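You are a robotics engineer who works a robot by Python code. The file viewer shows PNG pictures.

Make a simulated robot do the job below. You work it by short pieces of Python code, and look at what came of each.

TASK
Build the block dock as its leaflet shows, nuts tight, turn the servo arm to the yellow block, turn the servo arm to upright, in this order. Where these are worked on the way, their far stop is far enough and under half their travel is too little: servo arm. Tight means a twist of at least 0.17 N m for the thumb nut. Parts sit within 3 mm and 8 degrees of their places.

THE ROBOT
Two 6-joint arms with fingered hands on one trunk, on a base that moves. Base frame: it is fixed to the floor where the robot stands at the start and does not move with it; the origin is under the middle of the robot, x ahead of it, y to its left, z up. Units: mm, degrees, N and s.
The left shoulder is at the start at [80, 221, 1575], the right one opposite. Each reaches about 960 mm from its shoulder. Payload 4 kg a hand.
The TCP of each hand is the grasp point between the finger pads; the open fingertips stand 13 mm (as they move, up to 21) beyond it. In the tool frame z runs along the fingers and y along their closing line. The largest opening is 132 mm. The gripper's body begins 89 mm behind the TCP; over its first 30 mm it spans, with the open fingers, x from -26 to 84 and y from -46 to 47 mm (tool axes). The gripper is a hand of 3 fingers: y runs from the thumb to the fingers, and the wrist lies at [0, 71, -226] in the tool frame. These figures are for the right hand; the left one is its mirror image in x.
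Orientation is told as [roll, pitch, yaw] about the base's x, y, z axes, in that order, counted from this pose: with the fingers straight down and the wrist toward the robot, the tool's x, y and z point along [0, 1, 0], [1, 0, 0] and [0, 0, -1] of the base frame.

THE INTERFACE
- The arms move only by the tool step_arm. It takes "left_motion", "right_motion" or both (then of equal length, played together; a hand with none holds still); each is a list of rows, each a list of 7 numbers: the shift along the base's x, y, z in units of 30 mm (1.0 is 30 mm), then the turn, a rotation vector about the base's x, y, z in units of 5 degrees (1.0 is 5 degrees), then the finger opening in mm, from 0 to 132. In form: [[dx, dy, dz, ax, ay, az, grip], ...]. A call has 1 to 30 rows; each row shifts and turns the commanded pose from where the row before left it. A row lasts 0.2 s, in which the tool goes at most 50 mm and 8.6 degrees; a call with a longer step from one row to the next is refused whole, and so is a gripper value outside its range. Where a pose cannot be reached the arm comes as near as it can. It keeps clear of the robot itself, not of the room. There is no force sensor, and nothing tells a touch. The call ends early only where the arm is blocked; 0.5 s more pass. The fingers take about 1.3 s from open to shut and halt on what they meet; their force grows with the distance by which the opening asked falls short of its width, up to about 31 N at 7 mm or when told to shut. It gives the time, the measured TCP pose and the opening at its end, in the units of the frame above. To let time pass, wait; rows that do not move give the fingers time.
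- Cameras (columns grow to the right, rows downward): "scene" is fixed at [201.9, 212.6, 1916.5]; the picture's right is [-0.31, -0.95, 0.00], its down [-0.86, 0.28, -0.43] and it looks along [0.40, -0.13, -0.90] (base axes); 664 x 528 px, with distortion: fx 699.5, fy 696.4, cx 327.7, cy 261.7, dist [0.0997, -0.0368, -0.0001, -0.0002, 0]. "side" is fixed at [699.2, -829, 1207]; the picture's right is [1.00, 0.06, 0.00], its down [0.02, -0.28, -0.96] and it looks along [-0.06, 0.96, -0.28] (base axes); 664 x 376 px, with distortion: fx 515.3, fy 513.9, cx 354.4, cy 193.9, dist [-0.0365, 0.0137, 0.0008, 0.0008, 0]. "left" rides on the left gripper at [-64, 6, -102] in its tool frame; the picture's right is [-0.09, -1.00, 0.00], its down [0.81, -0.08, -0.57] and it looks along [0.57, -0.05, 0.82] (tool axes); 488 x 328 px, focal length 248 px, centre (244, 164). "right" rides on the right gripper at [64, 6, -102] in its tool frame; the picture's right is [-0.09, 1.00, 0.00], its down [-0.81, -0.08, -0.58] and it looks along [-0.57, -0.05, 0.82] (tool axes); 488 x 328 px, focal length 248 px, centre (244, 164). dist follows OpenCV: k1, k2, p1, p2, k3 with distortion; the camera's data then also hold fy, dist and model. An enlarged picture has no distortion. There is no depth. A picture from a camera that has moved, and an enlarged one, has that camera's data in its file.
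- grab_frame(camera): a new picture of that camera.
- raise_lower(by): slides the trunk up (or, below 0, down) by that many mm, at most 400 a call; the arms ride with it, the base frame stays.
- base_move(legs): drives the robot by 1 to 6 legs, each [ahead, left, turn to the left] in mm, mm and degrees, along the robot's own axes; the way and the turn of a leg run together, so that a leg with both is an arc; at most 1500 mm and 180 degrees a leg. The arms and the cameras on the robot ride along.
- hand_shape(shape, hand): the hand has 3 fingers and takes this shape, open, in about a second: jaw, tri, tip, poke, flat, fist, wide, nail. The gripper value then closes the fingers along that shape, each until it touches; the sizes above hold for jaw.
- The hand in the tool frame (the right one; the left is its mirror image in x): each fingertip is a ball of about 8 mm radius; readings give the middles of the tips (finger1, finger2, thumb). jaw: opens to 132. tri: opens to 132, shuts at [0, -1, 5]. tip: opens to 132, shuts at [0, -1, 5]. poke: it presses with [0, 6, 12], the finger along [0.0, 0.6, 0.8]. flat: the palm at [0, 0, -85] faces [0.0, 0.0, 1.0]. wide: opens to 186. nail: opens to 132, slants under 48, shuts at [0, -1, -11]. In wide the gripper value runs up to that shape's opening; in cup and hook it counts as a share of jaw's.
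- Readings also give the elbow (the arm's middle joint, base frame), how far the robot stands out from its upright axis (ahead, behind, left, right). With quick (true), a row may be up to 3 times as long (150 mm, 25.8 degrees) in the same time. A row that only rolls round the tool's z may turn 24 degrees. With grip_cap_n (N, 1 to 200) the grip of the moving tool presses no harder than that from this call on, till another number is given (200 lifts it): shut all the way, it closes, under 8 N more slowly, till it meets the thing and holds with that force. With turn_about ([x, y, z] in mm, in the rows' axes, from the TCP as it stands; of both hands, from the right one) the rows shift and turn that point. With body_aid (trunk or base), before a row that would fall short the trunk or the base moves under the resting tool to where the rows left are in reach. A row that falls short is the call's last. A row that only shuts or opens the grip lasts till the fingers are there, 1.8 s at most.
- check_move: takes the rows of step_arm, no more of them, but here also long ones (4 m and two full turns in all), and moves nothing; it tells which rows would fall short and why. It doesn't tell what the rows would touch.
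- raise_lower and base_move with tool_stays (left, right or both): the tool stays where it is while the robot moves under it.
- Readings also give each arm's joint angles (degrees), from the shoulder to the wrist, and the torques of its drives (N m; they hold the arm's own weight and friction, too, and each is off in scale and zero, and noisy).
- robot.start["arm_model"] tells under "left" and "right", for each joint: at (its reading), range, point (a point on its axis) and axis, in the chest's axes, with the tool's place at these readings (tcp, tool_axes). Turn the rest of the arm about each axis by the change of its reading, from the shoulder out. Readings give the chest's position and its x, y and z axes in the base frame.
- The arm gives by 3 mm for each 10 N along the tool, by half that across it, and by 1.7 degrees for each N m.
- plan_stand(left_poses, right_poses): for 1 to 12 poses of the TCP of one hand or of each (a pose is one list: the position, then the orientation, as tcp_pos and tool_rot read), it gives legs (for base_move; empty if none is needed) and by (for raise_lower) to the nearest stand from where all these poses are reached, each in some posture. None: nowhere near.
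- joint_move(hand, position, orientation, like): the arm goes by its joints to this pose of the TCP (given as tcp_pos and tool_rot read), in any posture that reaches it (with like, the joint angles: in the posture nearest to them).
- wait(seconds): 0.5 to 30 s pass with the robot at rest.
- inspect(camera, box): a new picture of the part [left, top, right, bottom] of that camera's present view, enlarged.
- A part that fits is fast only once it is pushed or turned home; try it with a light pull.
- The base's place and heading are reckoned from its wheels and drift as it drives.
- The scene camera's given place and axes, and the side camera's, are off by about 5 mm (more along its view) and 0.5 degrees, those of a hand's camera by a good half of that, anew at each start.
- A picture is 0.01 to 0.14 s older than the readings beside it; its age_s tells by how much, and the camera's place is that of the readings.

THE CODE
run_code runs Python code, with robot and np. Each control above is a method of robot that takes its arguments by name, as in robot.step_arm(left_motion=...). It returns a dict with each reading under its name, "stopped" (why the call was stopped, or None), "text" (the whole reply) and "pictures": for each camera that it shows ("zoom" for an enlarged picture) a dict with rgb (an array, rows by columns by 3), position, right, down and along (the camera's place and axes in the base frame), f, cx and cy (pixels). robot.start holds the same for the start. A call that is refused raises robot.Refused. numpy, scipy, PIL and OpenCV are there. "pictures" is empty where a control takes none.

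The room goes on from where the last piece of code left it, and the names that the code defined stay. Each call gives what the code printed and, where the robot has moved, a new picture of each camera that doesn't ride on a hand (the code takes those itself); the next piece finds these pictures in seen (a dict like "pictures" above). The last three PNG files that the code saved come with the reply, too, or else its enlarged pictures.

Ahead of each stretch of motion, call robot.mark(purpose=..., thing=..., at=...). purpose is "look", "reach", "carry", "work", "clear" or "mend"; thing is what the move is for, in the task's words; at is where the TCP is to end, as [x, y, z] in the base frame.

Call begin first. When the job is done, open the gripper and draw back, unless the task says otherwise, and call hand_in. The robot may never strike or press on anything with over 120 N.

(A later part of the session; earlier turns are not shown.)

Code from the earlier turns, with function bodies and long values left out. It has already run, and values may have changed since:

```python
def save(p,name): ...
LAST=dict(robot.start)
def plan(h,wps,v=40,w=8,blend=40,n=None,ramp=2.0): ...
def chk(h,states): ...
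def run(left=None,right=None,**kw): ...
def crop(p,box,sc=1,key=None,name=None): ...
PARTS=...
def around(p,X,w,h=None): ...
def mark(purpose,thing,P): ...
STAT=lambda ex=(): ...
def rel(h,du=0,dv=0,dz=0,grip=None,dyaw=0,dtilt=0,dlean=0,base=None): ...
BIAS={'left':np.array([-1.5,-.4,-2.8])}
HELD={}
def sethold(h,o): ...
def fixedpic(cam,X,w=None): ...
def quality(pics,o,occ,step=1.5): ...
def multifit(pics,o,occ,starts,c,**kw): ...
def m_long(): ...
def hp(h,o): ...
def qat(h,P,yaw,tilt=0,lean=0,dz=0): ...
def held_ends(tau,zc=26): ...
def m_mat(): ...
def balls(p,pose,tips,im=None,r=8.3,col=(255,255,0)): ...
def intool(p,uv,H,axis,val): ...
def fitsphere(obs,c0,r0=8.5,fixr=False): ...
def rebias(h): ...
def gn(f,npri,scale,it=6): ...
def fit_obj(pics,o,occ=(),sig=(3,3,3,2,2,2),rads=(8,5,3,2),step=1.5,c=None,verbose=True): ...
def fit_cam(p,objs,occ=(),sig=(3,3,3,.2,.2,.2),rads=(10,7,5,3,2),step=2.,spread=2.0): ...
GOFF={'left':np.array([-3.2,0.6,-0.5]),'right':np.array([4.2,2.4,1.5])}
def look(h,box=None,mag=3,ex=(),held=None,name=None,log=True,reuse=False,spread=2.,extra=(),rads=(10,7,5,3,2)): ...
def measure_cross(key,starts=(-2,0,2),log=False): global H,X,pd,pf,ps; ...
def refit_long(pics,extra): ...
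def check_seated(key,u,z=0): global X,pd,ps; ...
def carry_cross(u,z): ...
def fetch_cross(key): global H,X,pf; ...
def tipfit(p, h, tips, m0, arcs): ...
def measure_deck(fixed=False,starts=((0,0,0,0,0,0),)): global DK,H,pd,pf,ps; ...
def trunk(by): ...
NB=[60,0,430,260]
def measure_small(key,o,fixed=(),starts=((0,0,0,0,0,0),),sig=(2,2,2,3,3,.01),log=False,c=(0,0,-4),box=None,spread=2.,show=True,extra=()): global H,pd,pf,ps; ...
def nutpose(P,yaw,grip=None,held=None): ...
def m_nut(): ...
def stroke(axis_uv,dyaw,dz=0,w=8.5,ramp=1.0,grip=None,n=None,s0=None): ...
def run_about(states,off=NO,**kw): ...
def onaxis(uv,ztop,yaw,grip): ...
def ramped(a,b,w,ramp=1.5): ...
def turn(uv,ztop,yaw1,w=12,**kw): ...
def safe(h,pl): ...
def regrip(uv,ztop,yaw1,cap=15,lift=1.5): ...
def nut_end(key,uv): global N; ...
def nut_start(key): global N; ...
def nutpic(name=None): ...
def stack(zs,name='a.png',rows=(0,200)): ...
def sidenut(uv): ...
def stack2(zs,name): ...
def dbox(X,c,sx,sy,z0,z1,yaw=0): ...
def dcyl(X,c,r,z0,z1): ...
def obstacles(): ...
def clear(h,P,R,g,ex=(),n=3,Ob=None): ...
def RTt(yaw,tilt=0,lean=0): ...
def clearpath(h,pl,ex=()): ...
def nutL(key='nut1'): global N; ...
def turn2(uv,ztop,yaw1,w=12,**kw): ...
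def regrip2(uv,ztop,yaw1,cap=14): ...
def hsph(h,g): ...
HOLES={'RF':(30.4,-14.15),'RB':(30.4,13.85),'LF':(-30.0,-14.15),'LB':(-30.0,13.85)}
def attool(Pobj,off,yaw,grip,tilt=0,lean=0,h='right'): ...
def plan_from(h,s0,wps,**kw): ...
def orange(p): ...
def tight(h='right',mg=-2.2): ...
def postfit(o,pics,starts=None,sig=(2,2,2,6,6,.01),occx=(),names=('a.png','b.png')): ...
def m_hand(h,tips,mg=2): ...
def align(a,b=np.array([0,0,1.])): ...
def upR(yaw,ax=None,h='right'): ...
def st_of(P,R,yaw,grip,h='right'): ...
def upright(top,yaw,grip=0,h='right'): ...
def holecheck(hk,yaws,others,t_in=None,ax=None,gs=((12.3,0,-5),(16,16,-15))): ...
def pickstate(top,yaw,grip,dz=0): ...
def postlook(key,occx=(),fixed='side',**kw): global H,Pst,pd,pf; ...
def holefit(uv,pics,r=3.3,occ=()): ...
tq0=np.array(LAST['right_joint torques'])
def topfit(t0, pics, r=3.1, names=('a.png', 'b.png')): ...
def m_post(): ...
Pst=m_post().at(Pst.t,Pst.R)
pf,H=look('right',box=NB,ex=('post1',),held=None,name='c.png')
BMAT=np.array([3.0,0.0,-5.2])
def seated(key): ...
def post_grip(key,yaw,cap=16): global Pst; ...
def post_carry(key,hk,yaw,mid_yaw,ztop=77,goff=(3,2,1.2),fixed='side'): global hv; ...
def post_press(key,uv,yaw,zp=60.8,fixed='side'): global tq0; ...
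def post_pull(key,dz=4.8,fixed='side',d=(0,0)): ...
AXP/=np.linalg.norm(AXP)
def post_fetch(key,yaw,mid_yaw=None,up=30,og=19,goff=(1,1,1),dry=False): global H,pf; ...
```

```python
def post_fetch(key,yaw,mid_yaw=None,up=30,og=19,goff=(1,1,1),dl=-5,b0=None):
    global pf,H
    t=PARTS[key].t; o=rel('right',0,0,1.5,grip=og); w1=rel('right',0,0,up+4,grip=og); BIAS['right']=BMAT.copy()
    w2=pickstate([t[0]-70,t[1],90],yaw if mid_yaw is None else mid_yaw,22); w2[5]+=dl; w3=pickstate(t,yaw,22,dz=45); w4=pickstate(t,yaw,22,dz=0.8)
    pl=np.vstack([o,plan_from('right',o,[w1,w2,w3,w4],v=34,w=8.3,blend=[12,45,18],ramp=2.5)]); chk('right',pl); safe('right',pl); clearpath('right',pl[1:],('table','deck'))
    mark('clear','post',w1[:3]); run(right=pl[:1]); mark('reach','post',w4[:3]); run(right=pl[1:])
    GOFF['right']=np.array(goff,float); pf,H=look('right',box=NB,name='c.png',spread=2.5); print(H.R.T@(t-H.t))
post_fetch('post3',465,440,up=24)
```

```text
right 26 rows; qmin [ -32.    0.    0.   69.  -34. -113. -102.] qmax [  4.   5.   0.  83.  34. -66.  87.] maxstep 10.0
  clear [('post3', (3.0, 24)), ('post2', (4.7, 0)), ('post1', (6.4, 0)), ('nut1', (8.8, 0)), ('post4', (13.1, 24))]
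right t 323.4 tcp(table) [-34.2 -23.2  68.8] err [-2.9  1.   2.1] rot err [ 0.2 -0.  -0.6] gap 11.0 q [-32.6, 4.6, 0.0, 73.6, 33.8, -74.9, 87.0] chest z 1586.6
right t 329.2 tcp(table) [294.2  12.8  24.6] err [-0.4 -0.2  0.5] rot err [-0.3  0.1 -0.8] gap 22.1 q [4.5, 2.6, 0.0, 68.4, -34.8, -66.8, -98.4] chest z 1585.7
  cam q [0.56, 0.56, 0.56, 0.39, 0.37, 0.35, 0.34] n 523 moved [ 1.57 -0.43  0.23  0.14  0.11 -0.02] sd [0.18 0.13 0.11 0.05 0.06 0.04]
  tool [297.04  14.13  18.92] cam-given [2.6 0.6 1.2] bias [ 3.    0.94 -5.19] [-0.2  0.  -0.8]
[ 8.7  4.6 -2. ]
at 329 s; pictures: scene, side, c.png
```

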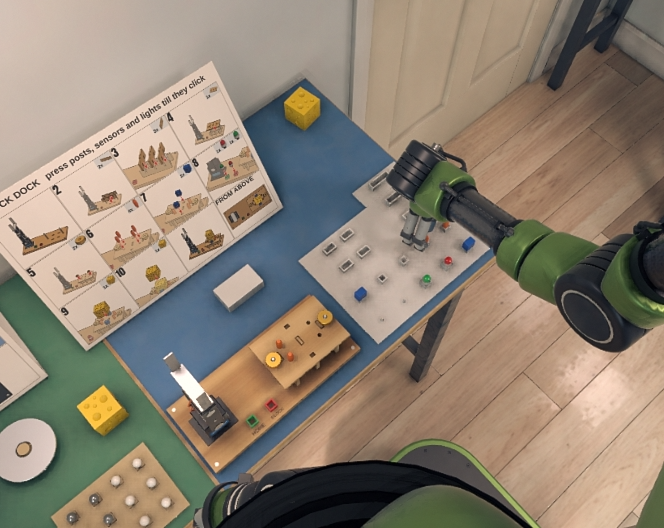

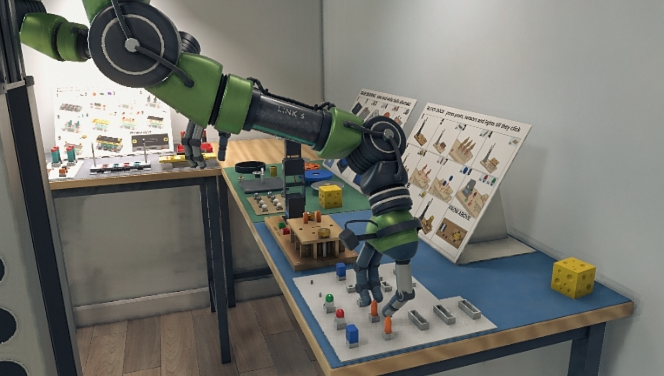

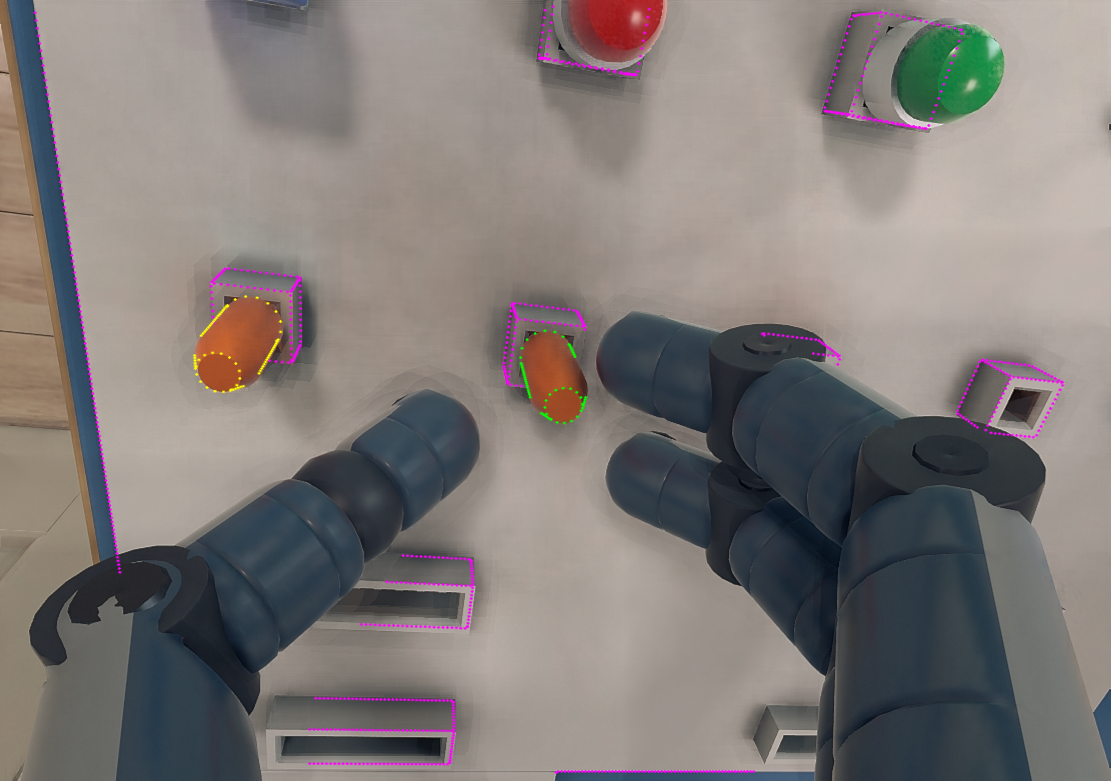

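```python
def dockview(X=(0,0,52),w=330,h=230,sc=3,name='b.png',keys=()):
    q=fixedpic('side',np.array(X,float))
    for k in keys:
        o=PARTS[k].at(PARTS[k].t.copy(),PARTS[k].R.copy())
        o=multifit([q],o,[x for x in STAT((k,))],[(0,0,z,0,0,0) for z in(0,1.1)],(0,0,-10),sig=(.02,1,2,.5,.5,.01),rads=(6,4,3,2),step=.7)
    save(crop(q,around(q,np.array(X,float),w,h),sc),name); return q
q=dockview(keys=('post1','post2'))
post_grip('post3',465)
```

```text
q 0.954 [-29.79  14.31  65.12] [-0.2   0.03 -0.  ]
  q 0.954 [-29.79  14.31  65.11] [-0.21  0.03 -0.  ]
  q 0.855 [-30.07 -13.67  65.4 ] [ 0.04  0.18 -0.  ]
  q 0.855 [-30.07 -13.67  65.4 ] [ 0.05  0.18 -0.  ]
right t 330.9 tcp(table) [294.4  11.4  23. ] err [-0.9 -0.3 -0.3] rot err [-0.4  0.1 -0.7] gap 3.1 q [4.6, 2.0, 0.0, 68.9, -34.8, -65.9, -98.5] chest z 1585.7
[[11.5, 10.5, 5.9], [-12.0, 1.3, 1.9], [1.0, -8.0, 2.3]]
  cam q [0.56, 0.56, 0.55, 0.55, 0.53, 0.43, 0.39] n 440 moved [ 1.52 -0.55 -1.22  0.13  0.25  0.04] sd [0.21 0.15 0.12 0.06 0.07 0.04]
  tool [297.01  13.72  17.66] cam-given [ 2.5  0.4 -0.2] bias [ 2.98  1.48 -5.63] [-0.2  0.1 -0.5]
  q 0.787 [298.29   6.28  23.5 ] [ -5.5   -0.35 -74.35]
  q 0.778 [298.29   6.28  23.5 ] [ -5.49  -0.38 -74.52]
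  q 0.778 [298.29   6.28  23.51] [ -5.49  -0.37 -74.49]
  in hand [ 7.84  1.5  -5.23]
  sd [0.1 0.1 0.2 0.4 0.4 0. ] axis(T) [5.2 1.8] axis(tool) [3.  2.4] foot [296.1   5.5  -0.4]
at 331 s; pictures: scene, side, a.png, b.png
```

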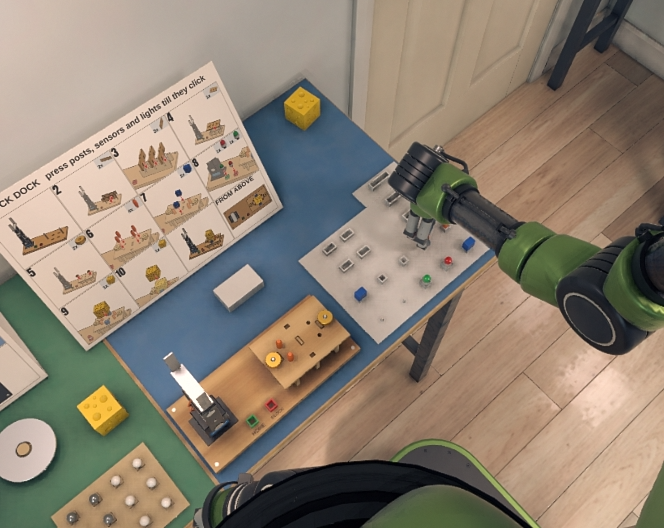

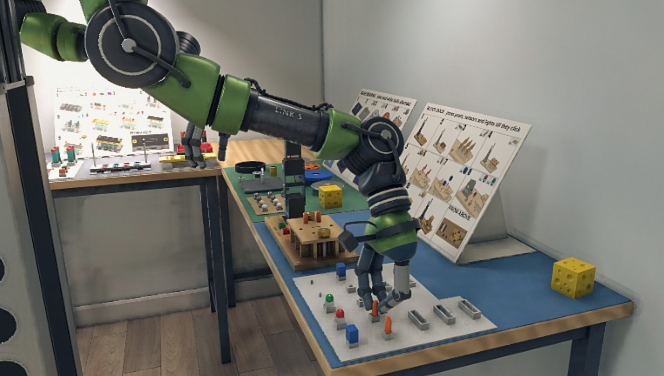

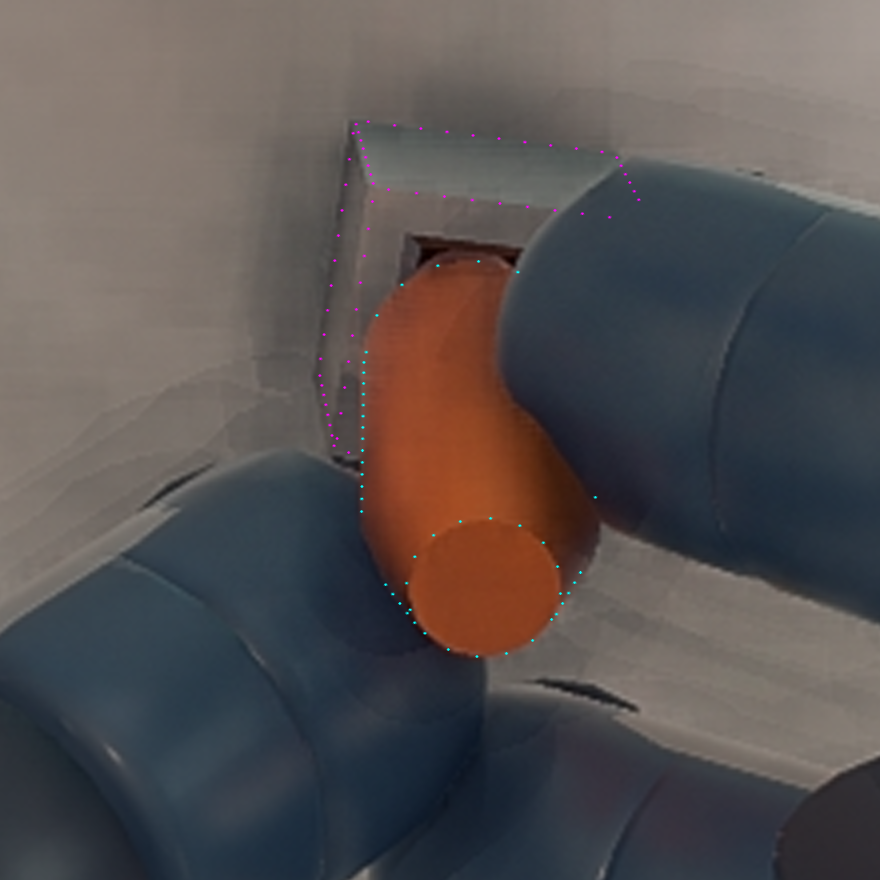

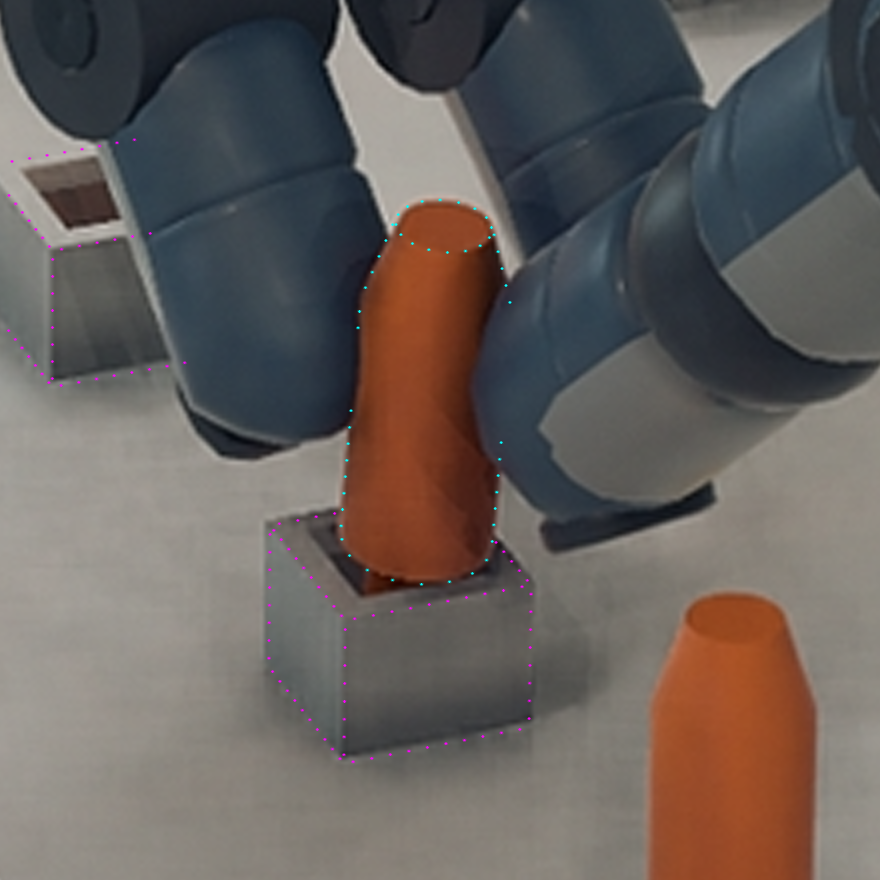

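```python
HOLES['RF']=(30.3,-14.1); HOLES['RB']=(30.3,13.9)
holecheck('RF',(530,540,550),['LB','LF'],gs=((11,1,-7),(17,17,-18)))
ax=np.array([0.05,0.07,-0.99]); ax/=np.linalg.norm(ax); HELD['right']=(np.array([7.8,2.0,-5.0]),align(np.array([0,0,-1.]),ax)@np.diag([1,-1,-1.]))
post_carry('post3','RF',537,505,goff=(4,0,1.2))
```

```text
RF 530 [('deck', 2.3), ('nut2', 7.1), ('studR', 16.3), ('LF', 25.7)] [ -39.   -2.   82.  -34.  -59. -121.]
   RF 540 [('deck', 2.3), ('nut2', 10.2), ('studR', 19.2), ('LF', 27.2)] [ -38.   -4.   84.  -30.  -54. -132.]
   RF 550 [('deck', 2.3), ('nut2', 8.5), ('studR', 17.6), ('LF', 28.4)] [ -37.   -5.   85.  -24.  -49. -145.]
right 14 rows; qmin [ -38.   -7.    0.   71.  -34.  -73. -132.] qmax [   5.    2.    0.   92.  -28.  -56. -100.] maxstep 7.0
  clear [('nut2', (12.8, 13)), ('deck', (14.1, 13)), ('post4', (19.5, 0)), ('studR', (19.9, 13)), ('post2', (29.0, 13))]
right t 334.2 tcp(table) [ 19.9 -11.1  78.3] err [ 0.4 -0.2  2. ] rot err [-0.1 -0.1 -0.7] gap 1.9 q [-38.0, -2.5, 0.0, 83.1, -29.9, -56.8, -129.1] chest z 1585.4
[[11.5, 10.5, 5.9], [-12.4, 0.5, 2.8], [-0.5, -7.5, 2.9]]
  cam q [0.63, 0.61, 0.61, 0.61, 0.61, 0.6, 0.6] n 710 moved [-0.21  0.24 -0.82  0.09  0.16  0.14] sd [0.16 0.16 0.14 0.05 0.06 0.03]
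  tool [ 22.42 -10.59  72.55] cam-given [3.8 0.2 0.4] bias [ 2.76  0.99 -3.73] [ 0.2  0.1 -0.5]
  q 0.833 [ 30.06 -12.18  78.04] [ 1.14  2.43 -2.9 ]
  q 0.833 [ 30.06 -12.18  78.05] [ 1.14  2.43 -2.9 ]
  q 0.833 [ 30.06 -12.19  78.04] [ 1.14  2.43 -3.03]
  in hand [ 7.98  1.53 -5.  ]
  sd [0.1 0.1 0.2 0.3 0.6 0. ] axis(T) [ 2.4 -1.3] axis(tool) [5.3 4.8] foot [ 29.1 -11.7  54.1]
peg tip [ 28.8 -11.5  46.5] hole (30.3, -14.1) [1.31, 12.71, -1.12, 8.87, -0.02, 0.42, -0.05]
at 334 s; pictures: scene, side, a.png, b.png
```

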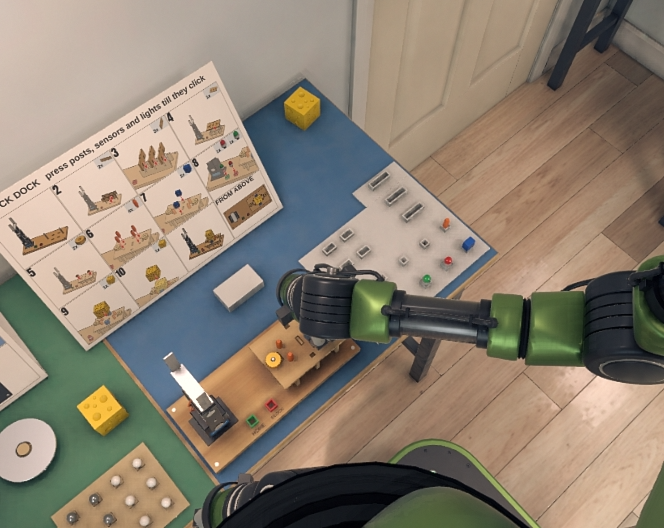

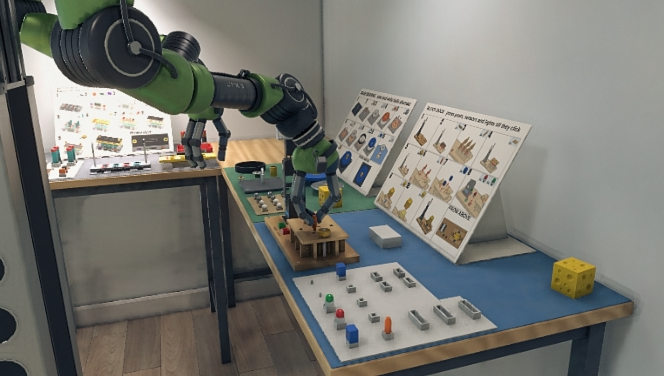

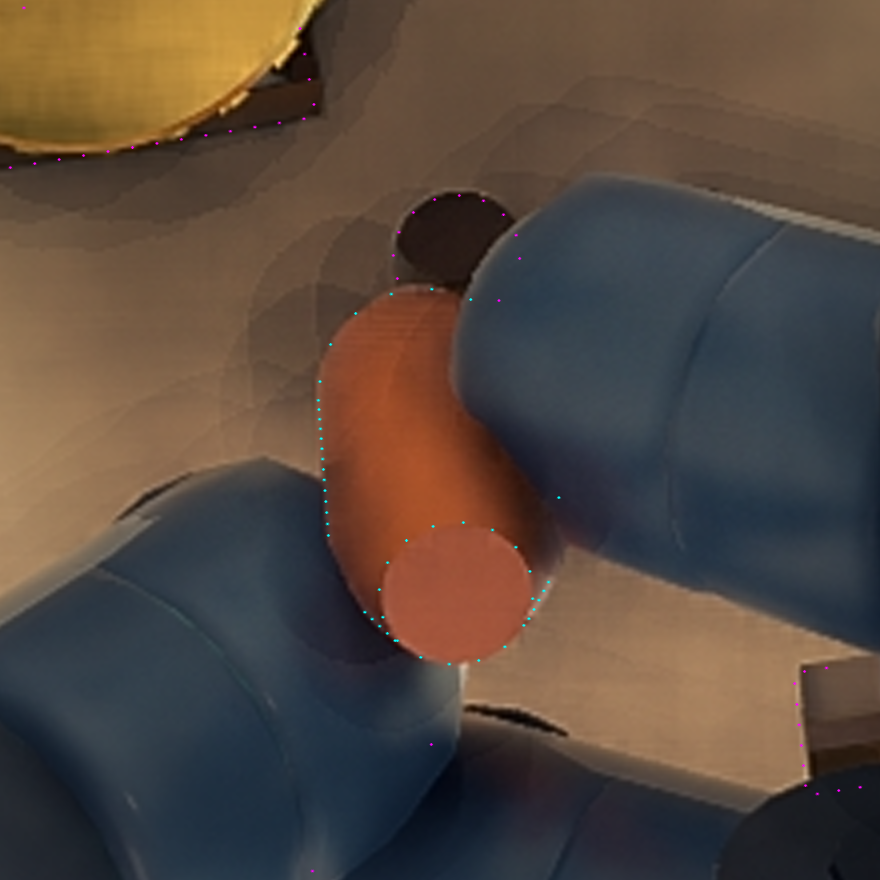

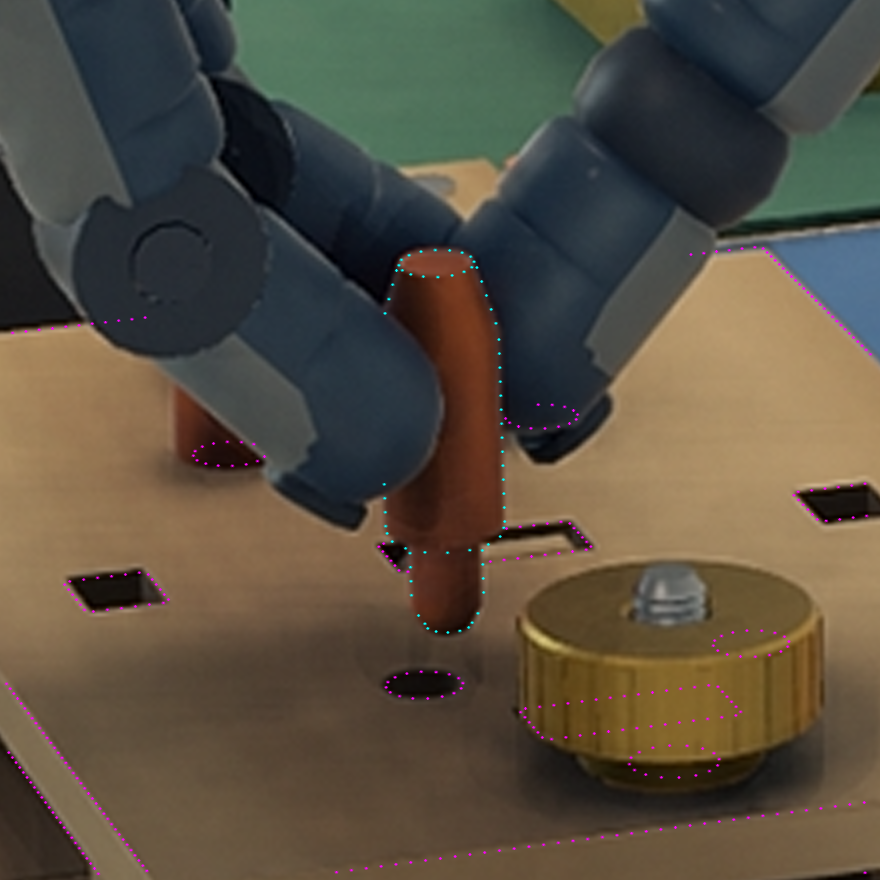

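```python
hv=(30.35,-14.15)
g=upright([*hv,75.0],537); mark('carry','post',g[:3]); run(right=plan('right',[g],v=3,w=2))
postlook('post3',[PARTS['deck']],starts=[(0,0,z,0,0,0) for z in(-1,0,1)]); print(Pst.t+Pst.R@[0,0,-31.6])
```

```text
right t 335.2 tcp(table) [ 19.1 -14.5  73.2] err [-0.8  1.1  0.3] rot err [-0.2 -0.1 -0.8] gap 2.5 q [-38.8, -1.1, 0.0, 80.9, -30.8, -58.9, -129.1] chest z 1585.4
  cam q [0.6, 0.6, 0.6, 0.6, 0.6, 0.6, 0.25] n 684 moved [ 0.09 -0.45 -0.02  0.2   0.4   0.02] sd [0.16 0.16 0.13 0.05 0.06 0.03]
  tool [ 22.7  -12.34  68.01] cam-given [ 4.1 -0.4  1.2] bias [ 2.51  1.34 -4.9 ] [ 0.2  0.1 -0.8]
  q 0.775 [ 30.07 -13.25  74.31] [-0.64 -1.21 -3.09]
  q 0.775 [ 30.07 -13.25  74.31] [-0.64 -1.2  -3.09]
  q 0.774 [ 30.08 -13.25  74.32] [-0.64 -1.2  -3.09]
  in hand [ 7.97  0.99 -5.52]
  sd [0.1 0.1 0.2 0.3 0.6 0. ] axis(T) [-1.2  0.7] axis(tool) [4.1 4.1] foot [ 30.6 -13.5  50.3]
[ 30.7 -13.6  42.7]
at 335 s; pictures: scene, side, a.png, b.png
```

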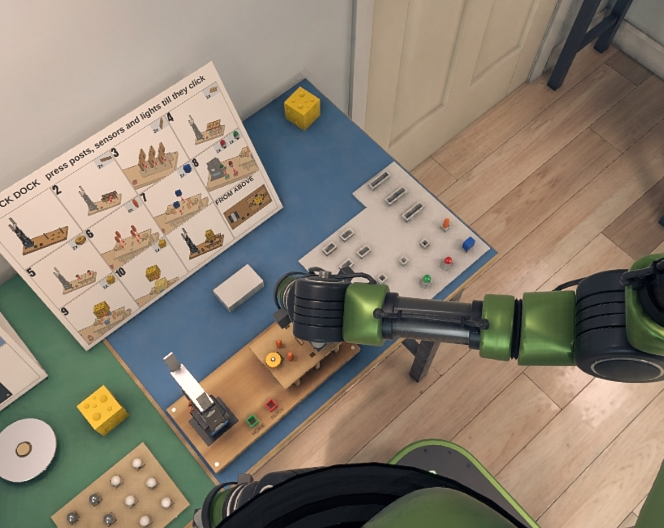

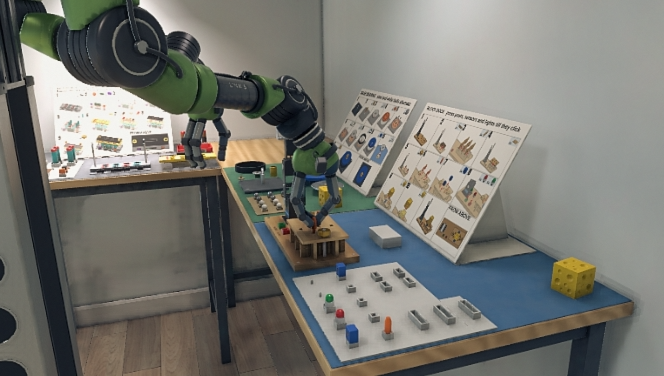

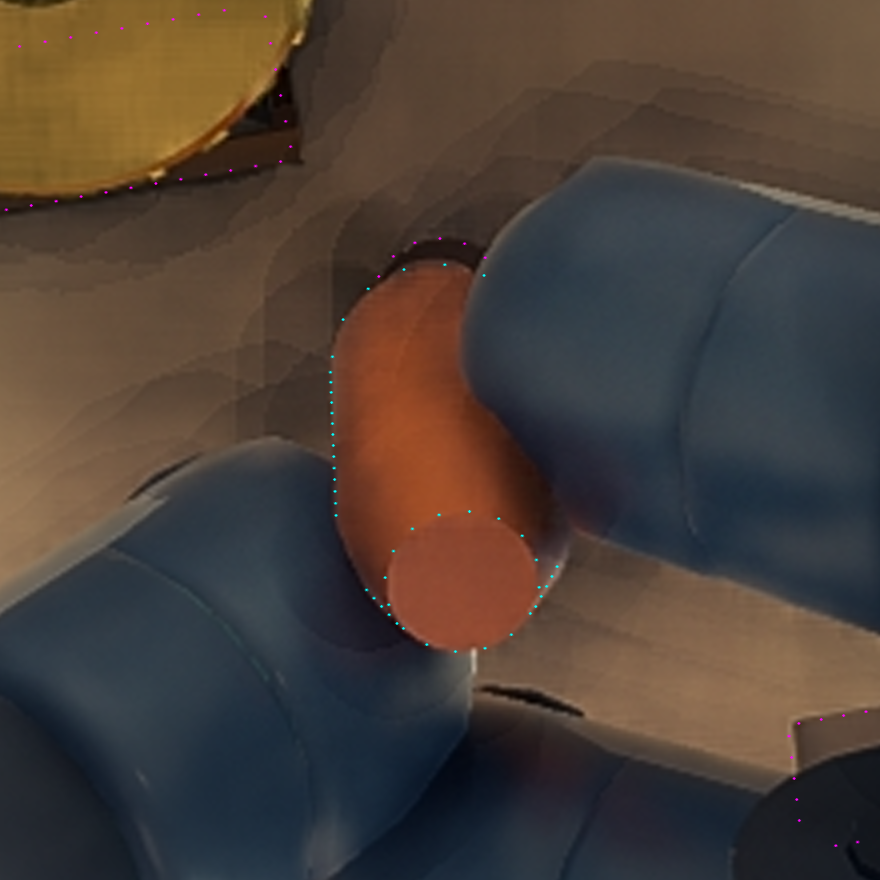

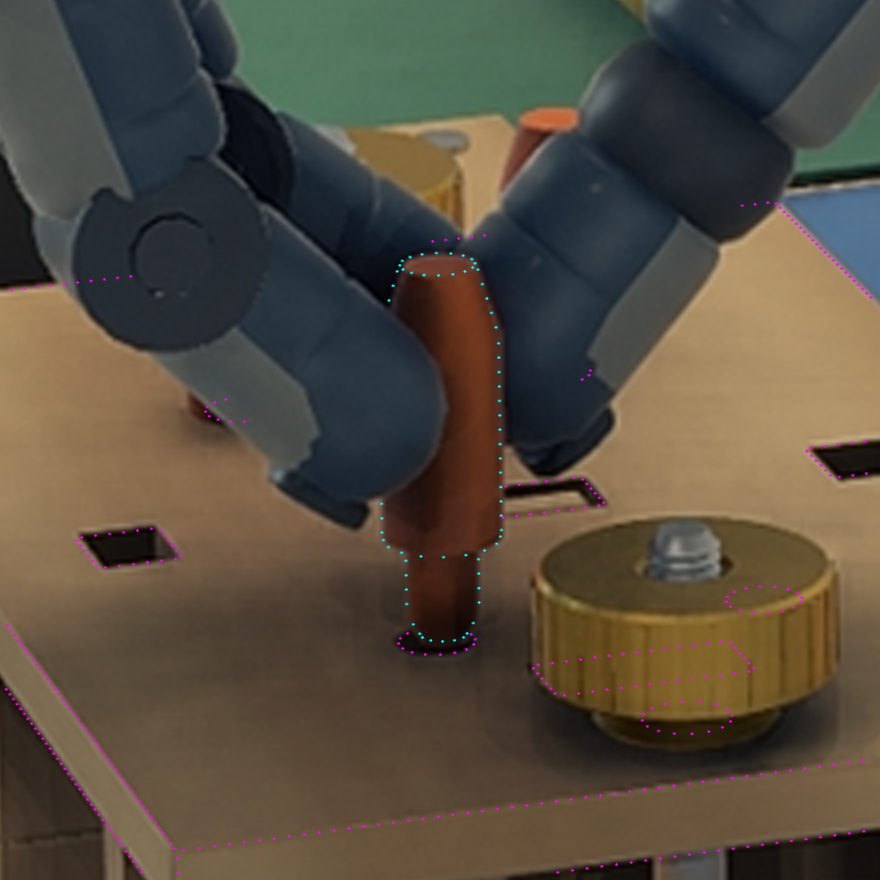

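```python
def post_press(key,uv,yaw,zp=60.8,fixed='side',z1=74.5):
    global tq0
    tq0=np.array(LAST['right_joint torques']); w1=upright([*uv,z1],yaw); w2=upright([*uv,zp],yaw); mark('work','post',w2[:3])
    run(right=plan('right',[w1,w2],v=3,w=2,blend=0.5,ramp=1)); print(LAST['right_fingertips'],np.array(LAST['right_joint torques'])-tq0)
    postlook(key,[PARTS['deck']],fixed=fixed,starts=[(0,0,z,0,0,0) for z in(0,1,2,3)])
post_press('post3',(30.35,-14.3),537,zp=60.4,z1=73.8)
```

```text
right t 336.9 tcp(table) [ 19.6 -15.9  63.2] err [-1.2  0.7  4. ] rot err [-0.2  0.2 -1.1] gap 3.0 q [-38.5, -1.4, 0.0, 79.4, -31.0, -56.2, -127.7] chest z 1585.3
[[11.7, 8.8, 5.4], [-12.4, 0.5, 2.8], [-0.5, -7.5, 2.9]] [ 0.3 -4.   0.2 -3.   0.6  0.5  0.3]
  cam q [0.62, 0.55, 0.54, 0.54, 0.53, 0.53, 0.52] n 620 moved [ 0.63  0.26 -0.55 -0.09  0.06  0.31] sd [0.14 0.18 0.13 0.07 0.06 0.04]
  tool [ 22.94 -13.25  58.56] cam-given [4.6 0.3 0.7] bias [ 2.61  1.43 -0.6 ] [-0.3 -0.  -0.8]
  q 0.810 [ 30.07 -13.9   65.06] [ 0.04  0.52 -2.89]
  q 0.810 [ 30.06 -13.9   65.05] [ 0.05  0.52 -2.89]
  q 0.810 [ 30.05 -13.89  65.04] [ 0.04  0.5  -2.89]
  in hand [ 7.61  0.78 -5.91]
  sd [0.3 0.1 0.3 0.5 2.1 0. ] axis(T) [ 0.5 -0.1] axis(tool) [4.8 4.7] foot [ 29.8 -13.9  41.1]
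at 337 s; pictures: scene, side, a.png, b.png
```

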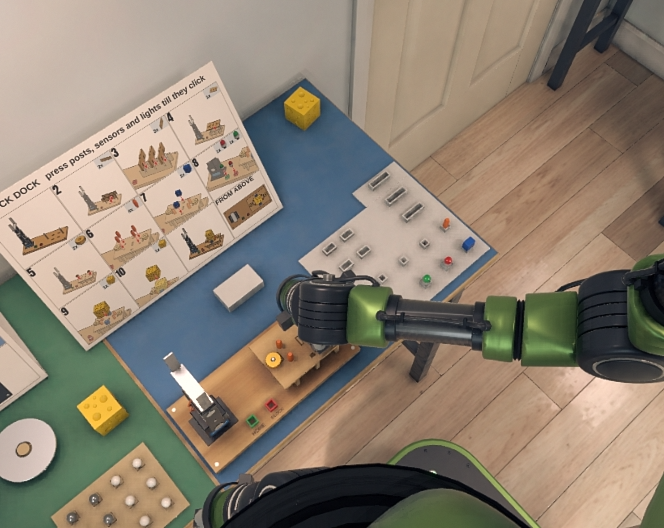

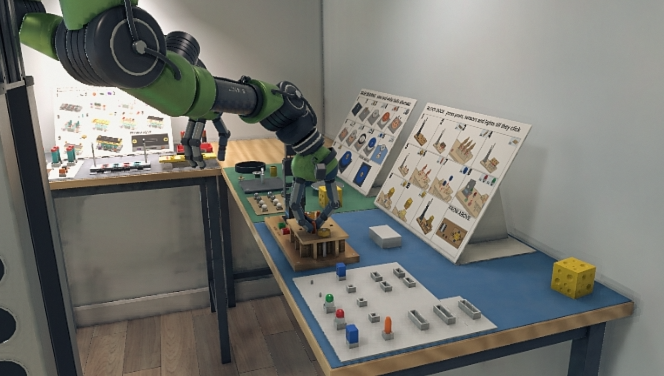

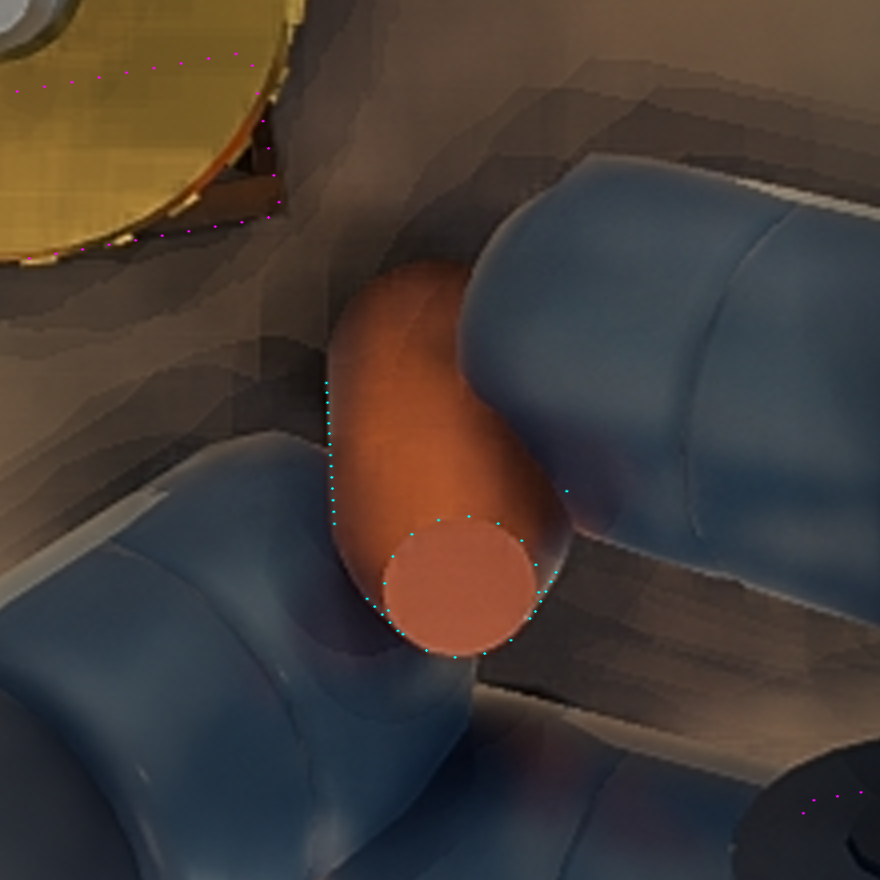

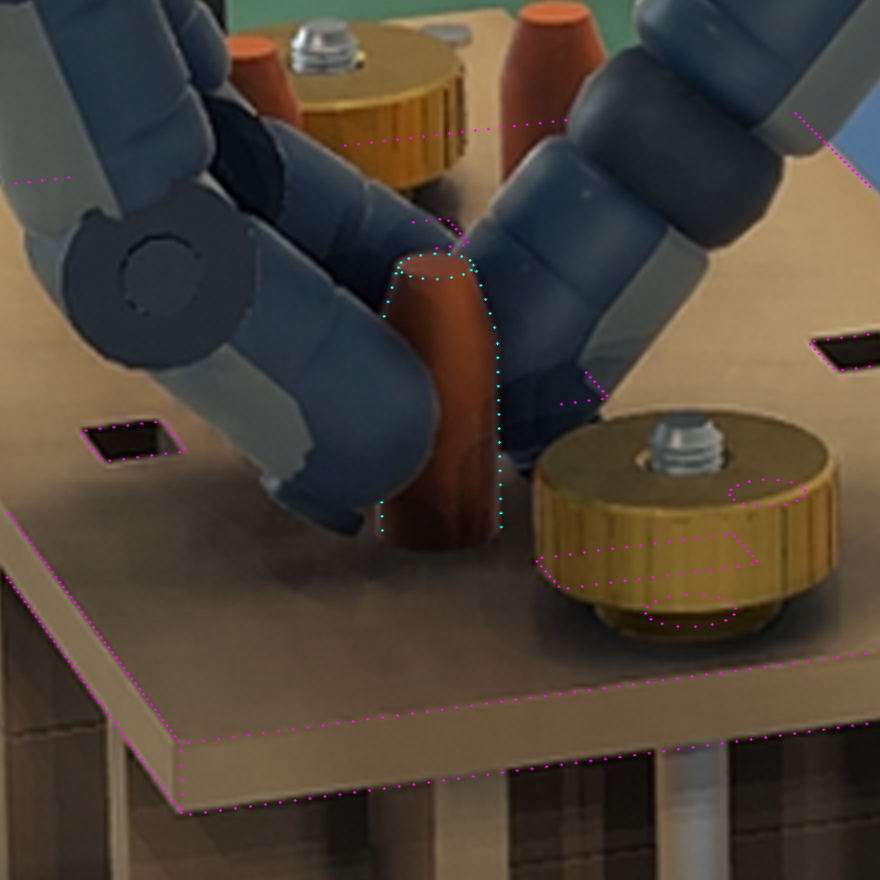

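```python
post_pull('post3',6.2)
```

```text
right t 337.9 tcp(table) [ 20.9 -16.1  64.7] err [-1.4 -0.6 -0.7] rot err [-0.1  0.1 -1.1] gap 2.3 q [-38.5, -1.6, 0.0, 80.0, -30.8, -56.4, -128.0] chest z 1584.1
[[11.7, 8.8, 5.4], [-12.3, -0.1, 0.9], [0.2, -9.4, 3.0]] [ 0.2 -1.3  0.2  1.6  0.2  0.1  0.1]
  cam q [0.6, 0.55, 0.54, 0.54, 0.54, 0.53, 0.52] n 627 moved [ 0.95  0.45 -0.48 -0.02  0.13  0.26] sd [0.14 0.19 0.14 0.07 0.06 0.04]
  tool [ 23.12 -13.61  59.69] cam-given [4.9 0.5 0.7] bias [ 2.79  1.06 -5.67] [-0.3  0.1 -0.8]
  q 0.839 [ 30.26 -14.    65.25] [ 0.12  0.18 -2.88]
  q 0.838 [ 30.26 -14.    65.24] [ 0.12  0.19 -2.88]
  q 0.806 [ 30.33 -14.    65.38] [-0.   -0.11 -2.88]
  in hand [ 7.54  0.44 -5.01]
  sd [0.3 0.1 0.3 0.5 2.  0. ] axis(T) [ 0.2 -0.1] axis(tool) [4.4 4.7] foot [ 30.2 -13.9  41.3]
at 338 s; pictures: scene, side, a.png, b.png
```

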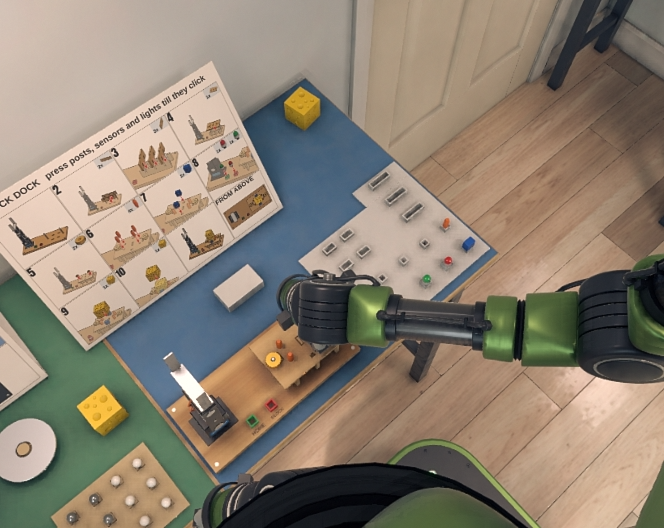

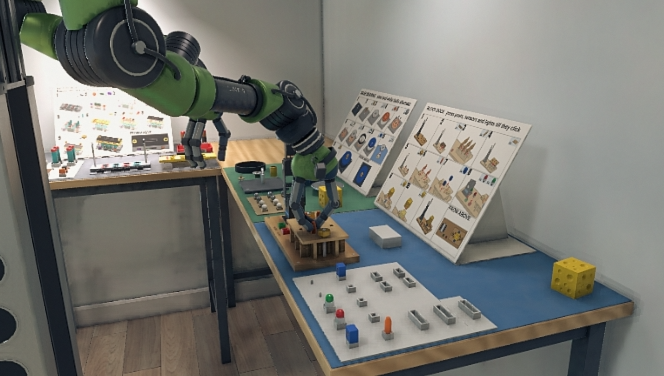

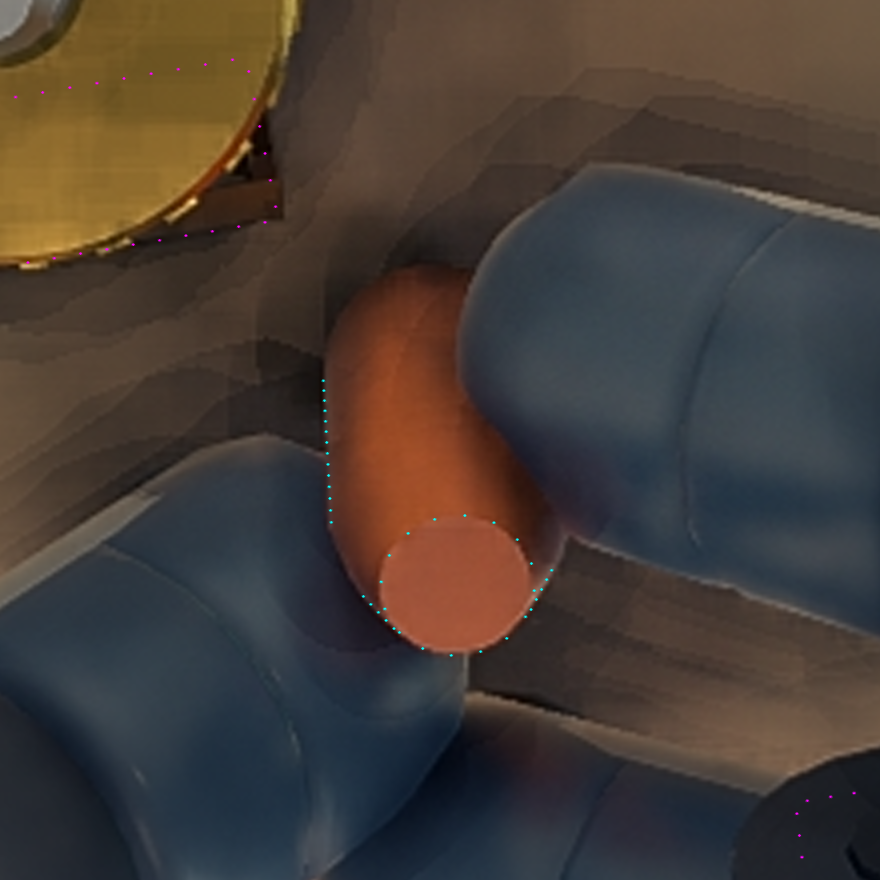

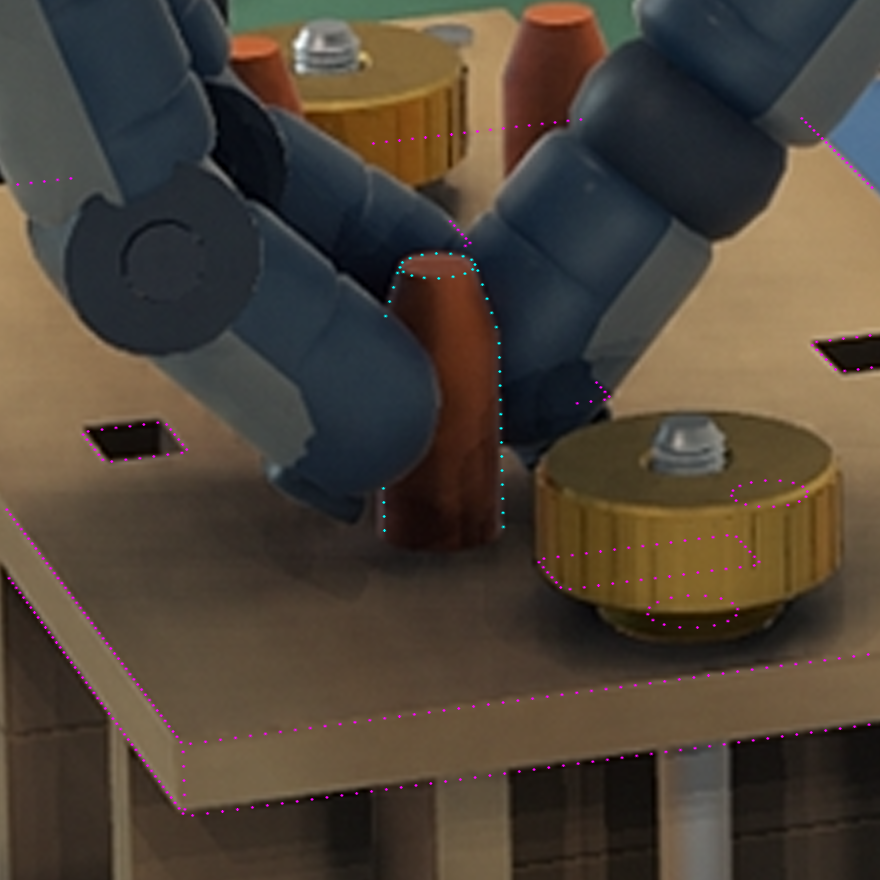

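```python
PARTS['post3']=m_post().at(np.array([30.3,-14.05,65.2]),np.eye(3))
AXP=np.array([0.06,0.115,-0.99]); AXP/=np.linalg.norm(AXP); TIP=np.array([7.3,4.2,-3.0]); BMAT=np.array([3.0,1.2,-5.3])
post_fetch('post4',470,476,up=24,dl=0,goff=(2.5,0.5,0.8))
q=dockview(keys=('post1','post2','post3'))
```

```text
right 15 rows; qmin [ -38.   -6.    0.   69.  -35.  -71. -132.] qmax [  12.    2.    0.   90.  -29.  -56. -109.] maxstep 6.0
  clear [('post4', (3.3, 13)), ('post3', (6.0, 0)), ('nut2', (10.5, 0)), ('studR', (17.6, 2)), ('sB', (30.0, 13))]
right t 339.4 tcp(table) [ 20.  -15.3  68.5] err [-0.6  0.4  1.6] rot err [-0.1  0.1 -1.1] gap 19.4 q [-38.5, -1.7, 0.0, 80.6, -30.6, -56.9, -128.3] chest z 1584.3
right t 342.8 tcp(table) [346.5  10.6  26. ] err [-0.9 -1.2  1.6] rot err [-0.2  0.1 -0.7] gap 21.0 q [12.3, 2.1, 0.0, 69.2, -34.9, -58.9, -109.1] chest z 1585.3
  cam q [0.59, 0.58, 0.5, 0.45, 0.4, 0.39, 0.3] n 487 moved [-0.13  1.17 -0.43 -0.01  0.16 -0.04] sd [0.22 0.16 0.18 0.06 0.09 0.03]
  tool [349.13  12.9   20.61] cam-given [2.4 1.7 0.4] bias [ 3.86  1.31 -3.77] [-0.2  0.2 -0.5]
[ 6.9  4.8 -0.6]
  q 0.959 [-29.8   14.25  65.12] [-0.19  0.03 -0.  ]
  q 0.959 [-29.8   14.25  65.11] [-0.19  0.03  0.  ]
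  q 0.850 [-30.07 -13.72  65.41] [-0.03  0.2  -0.  ]
  q 0.849 [-30.07 -13.72  65.41] [-0.03  0.2  -0.  ]
  q 0.934 [ 30.3  -14.14  65.24] [-0.12 -0.   -0.  ]
  q 0.931 [ 30.34 -14.15  65.37] [-0.06  0.22  0.  ]
at 343 s; pictures: scene, side, c.png, b.png
```

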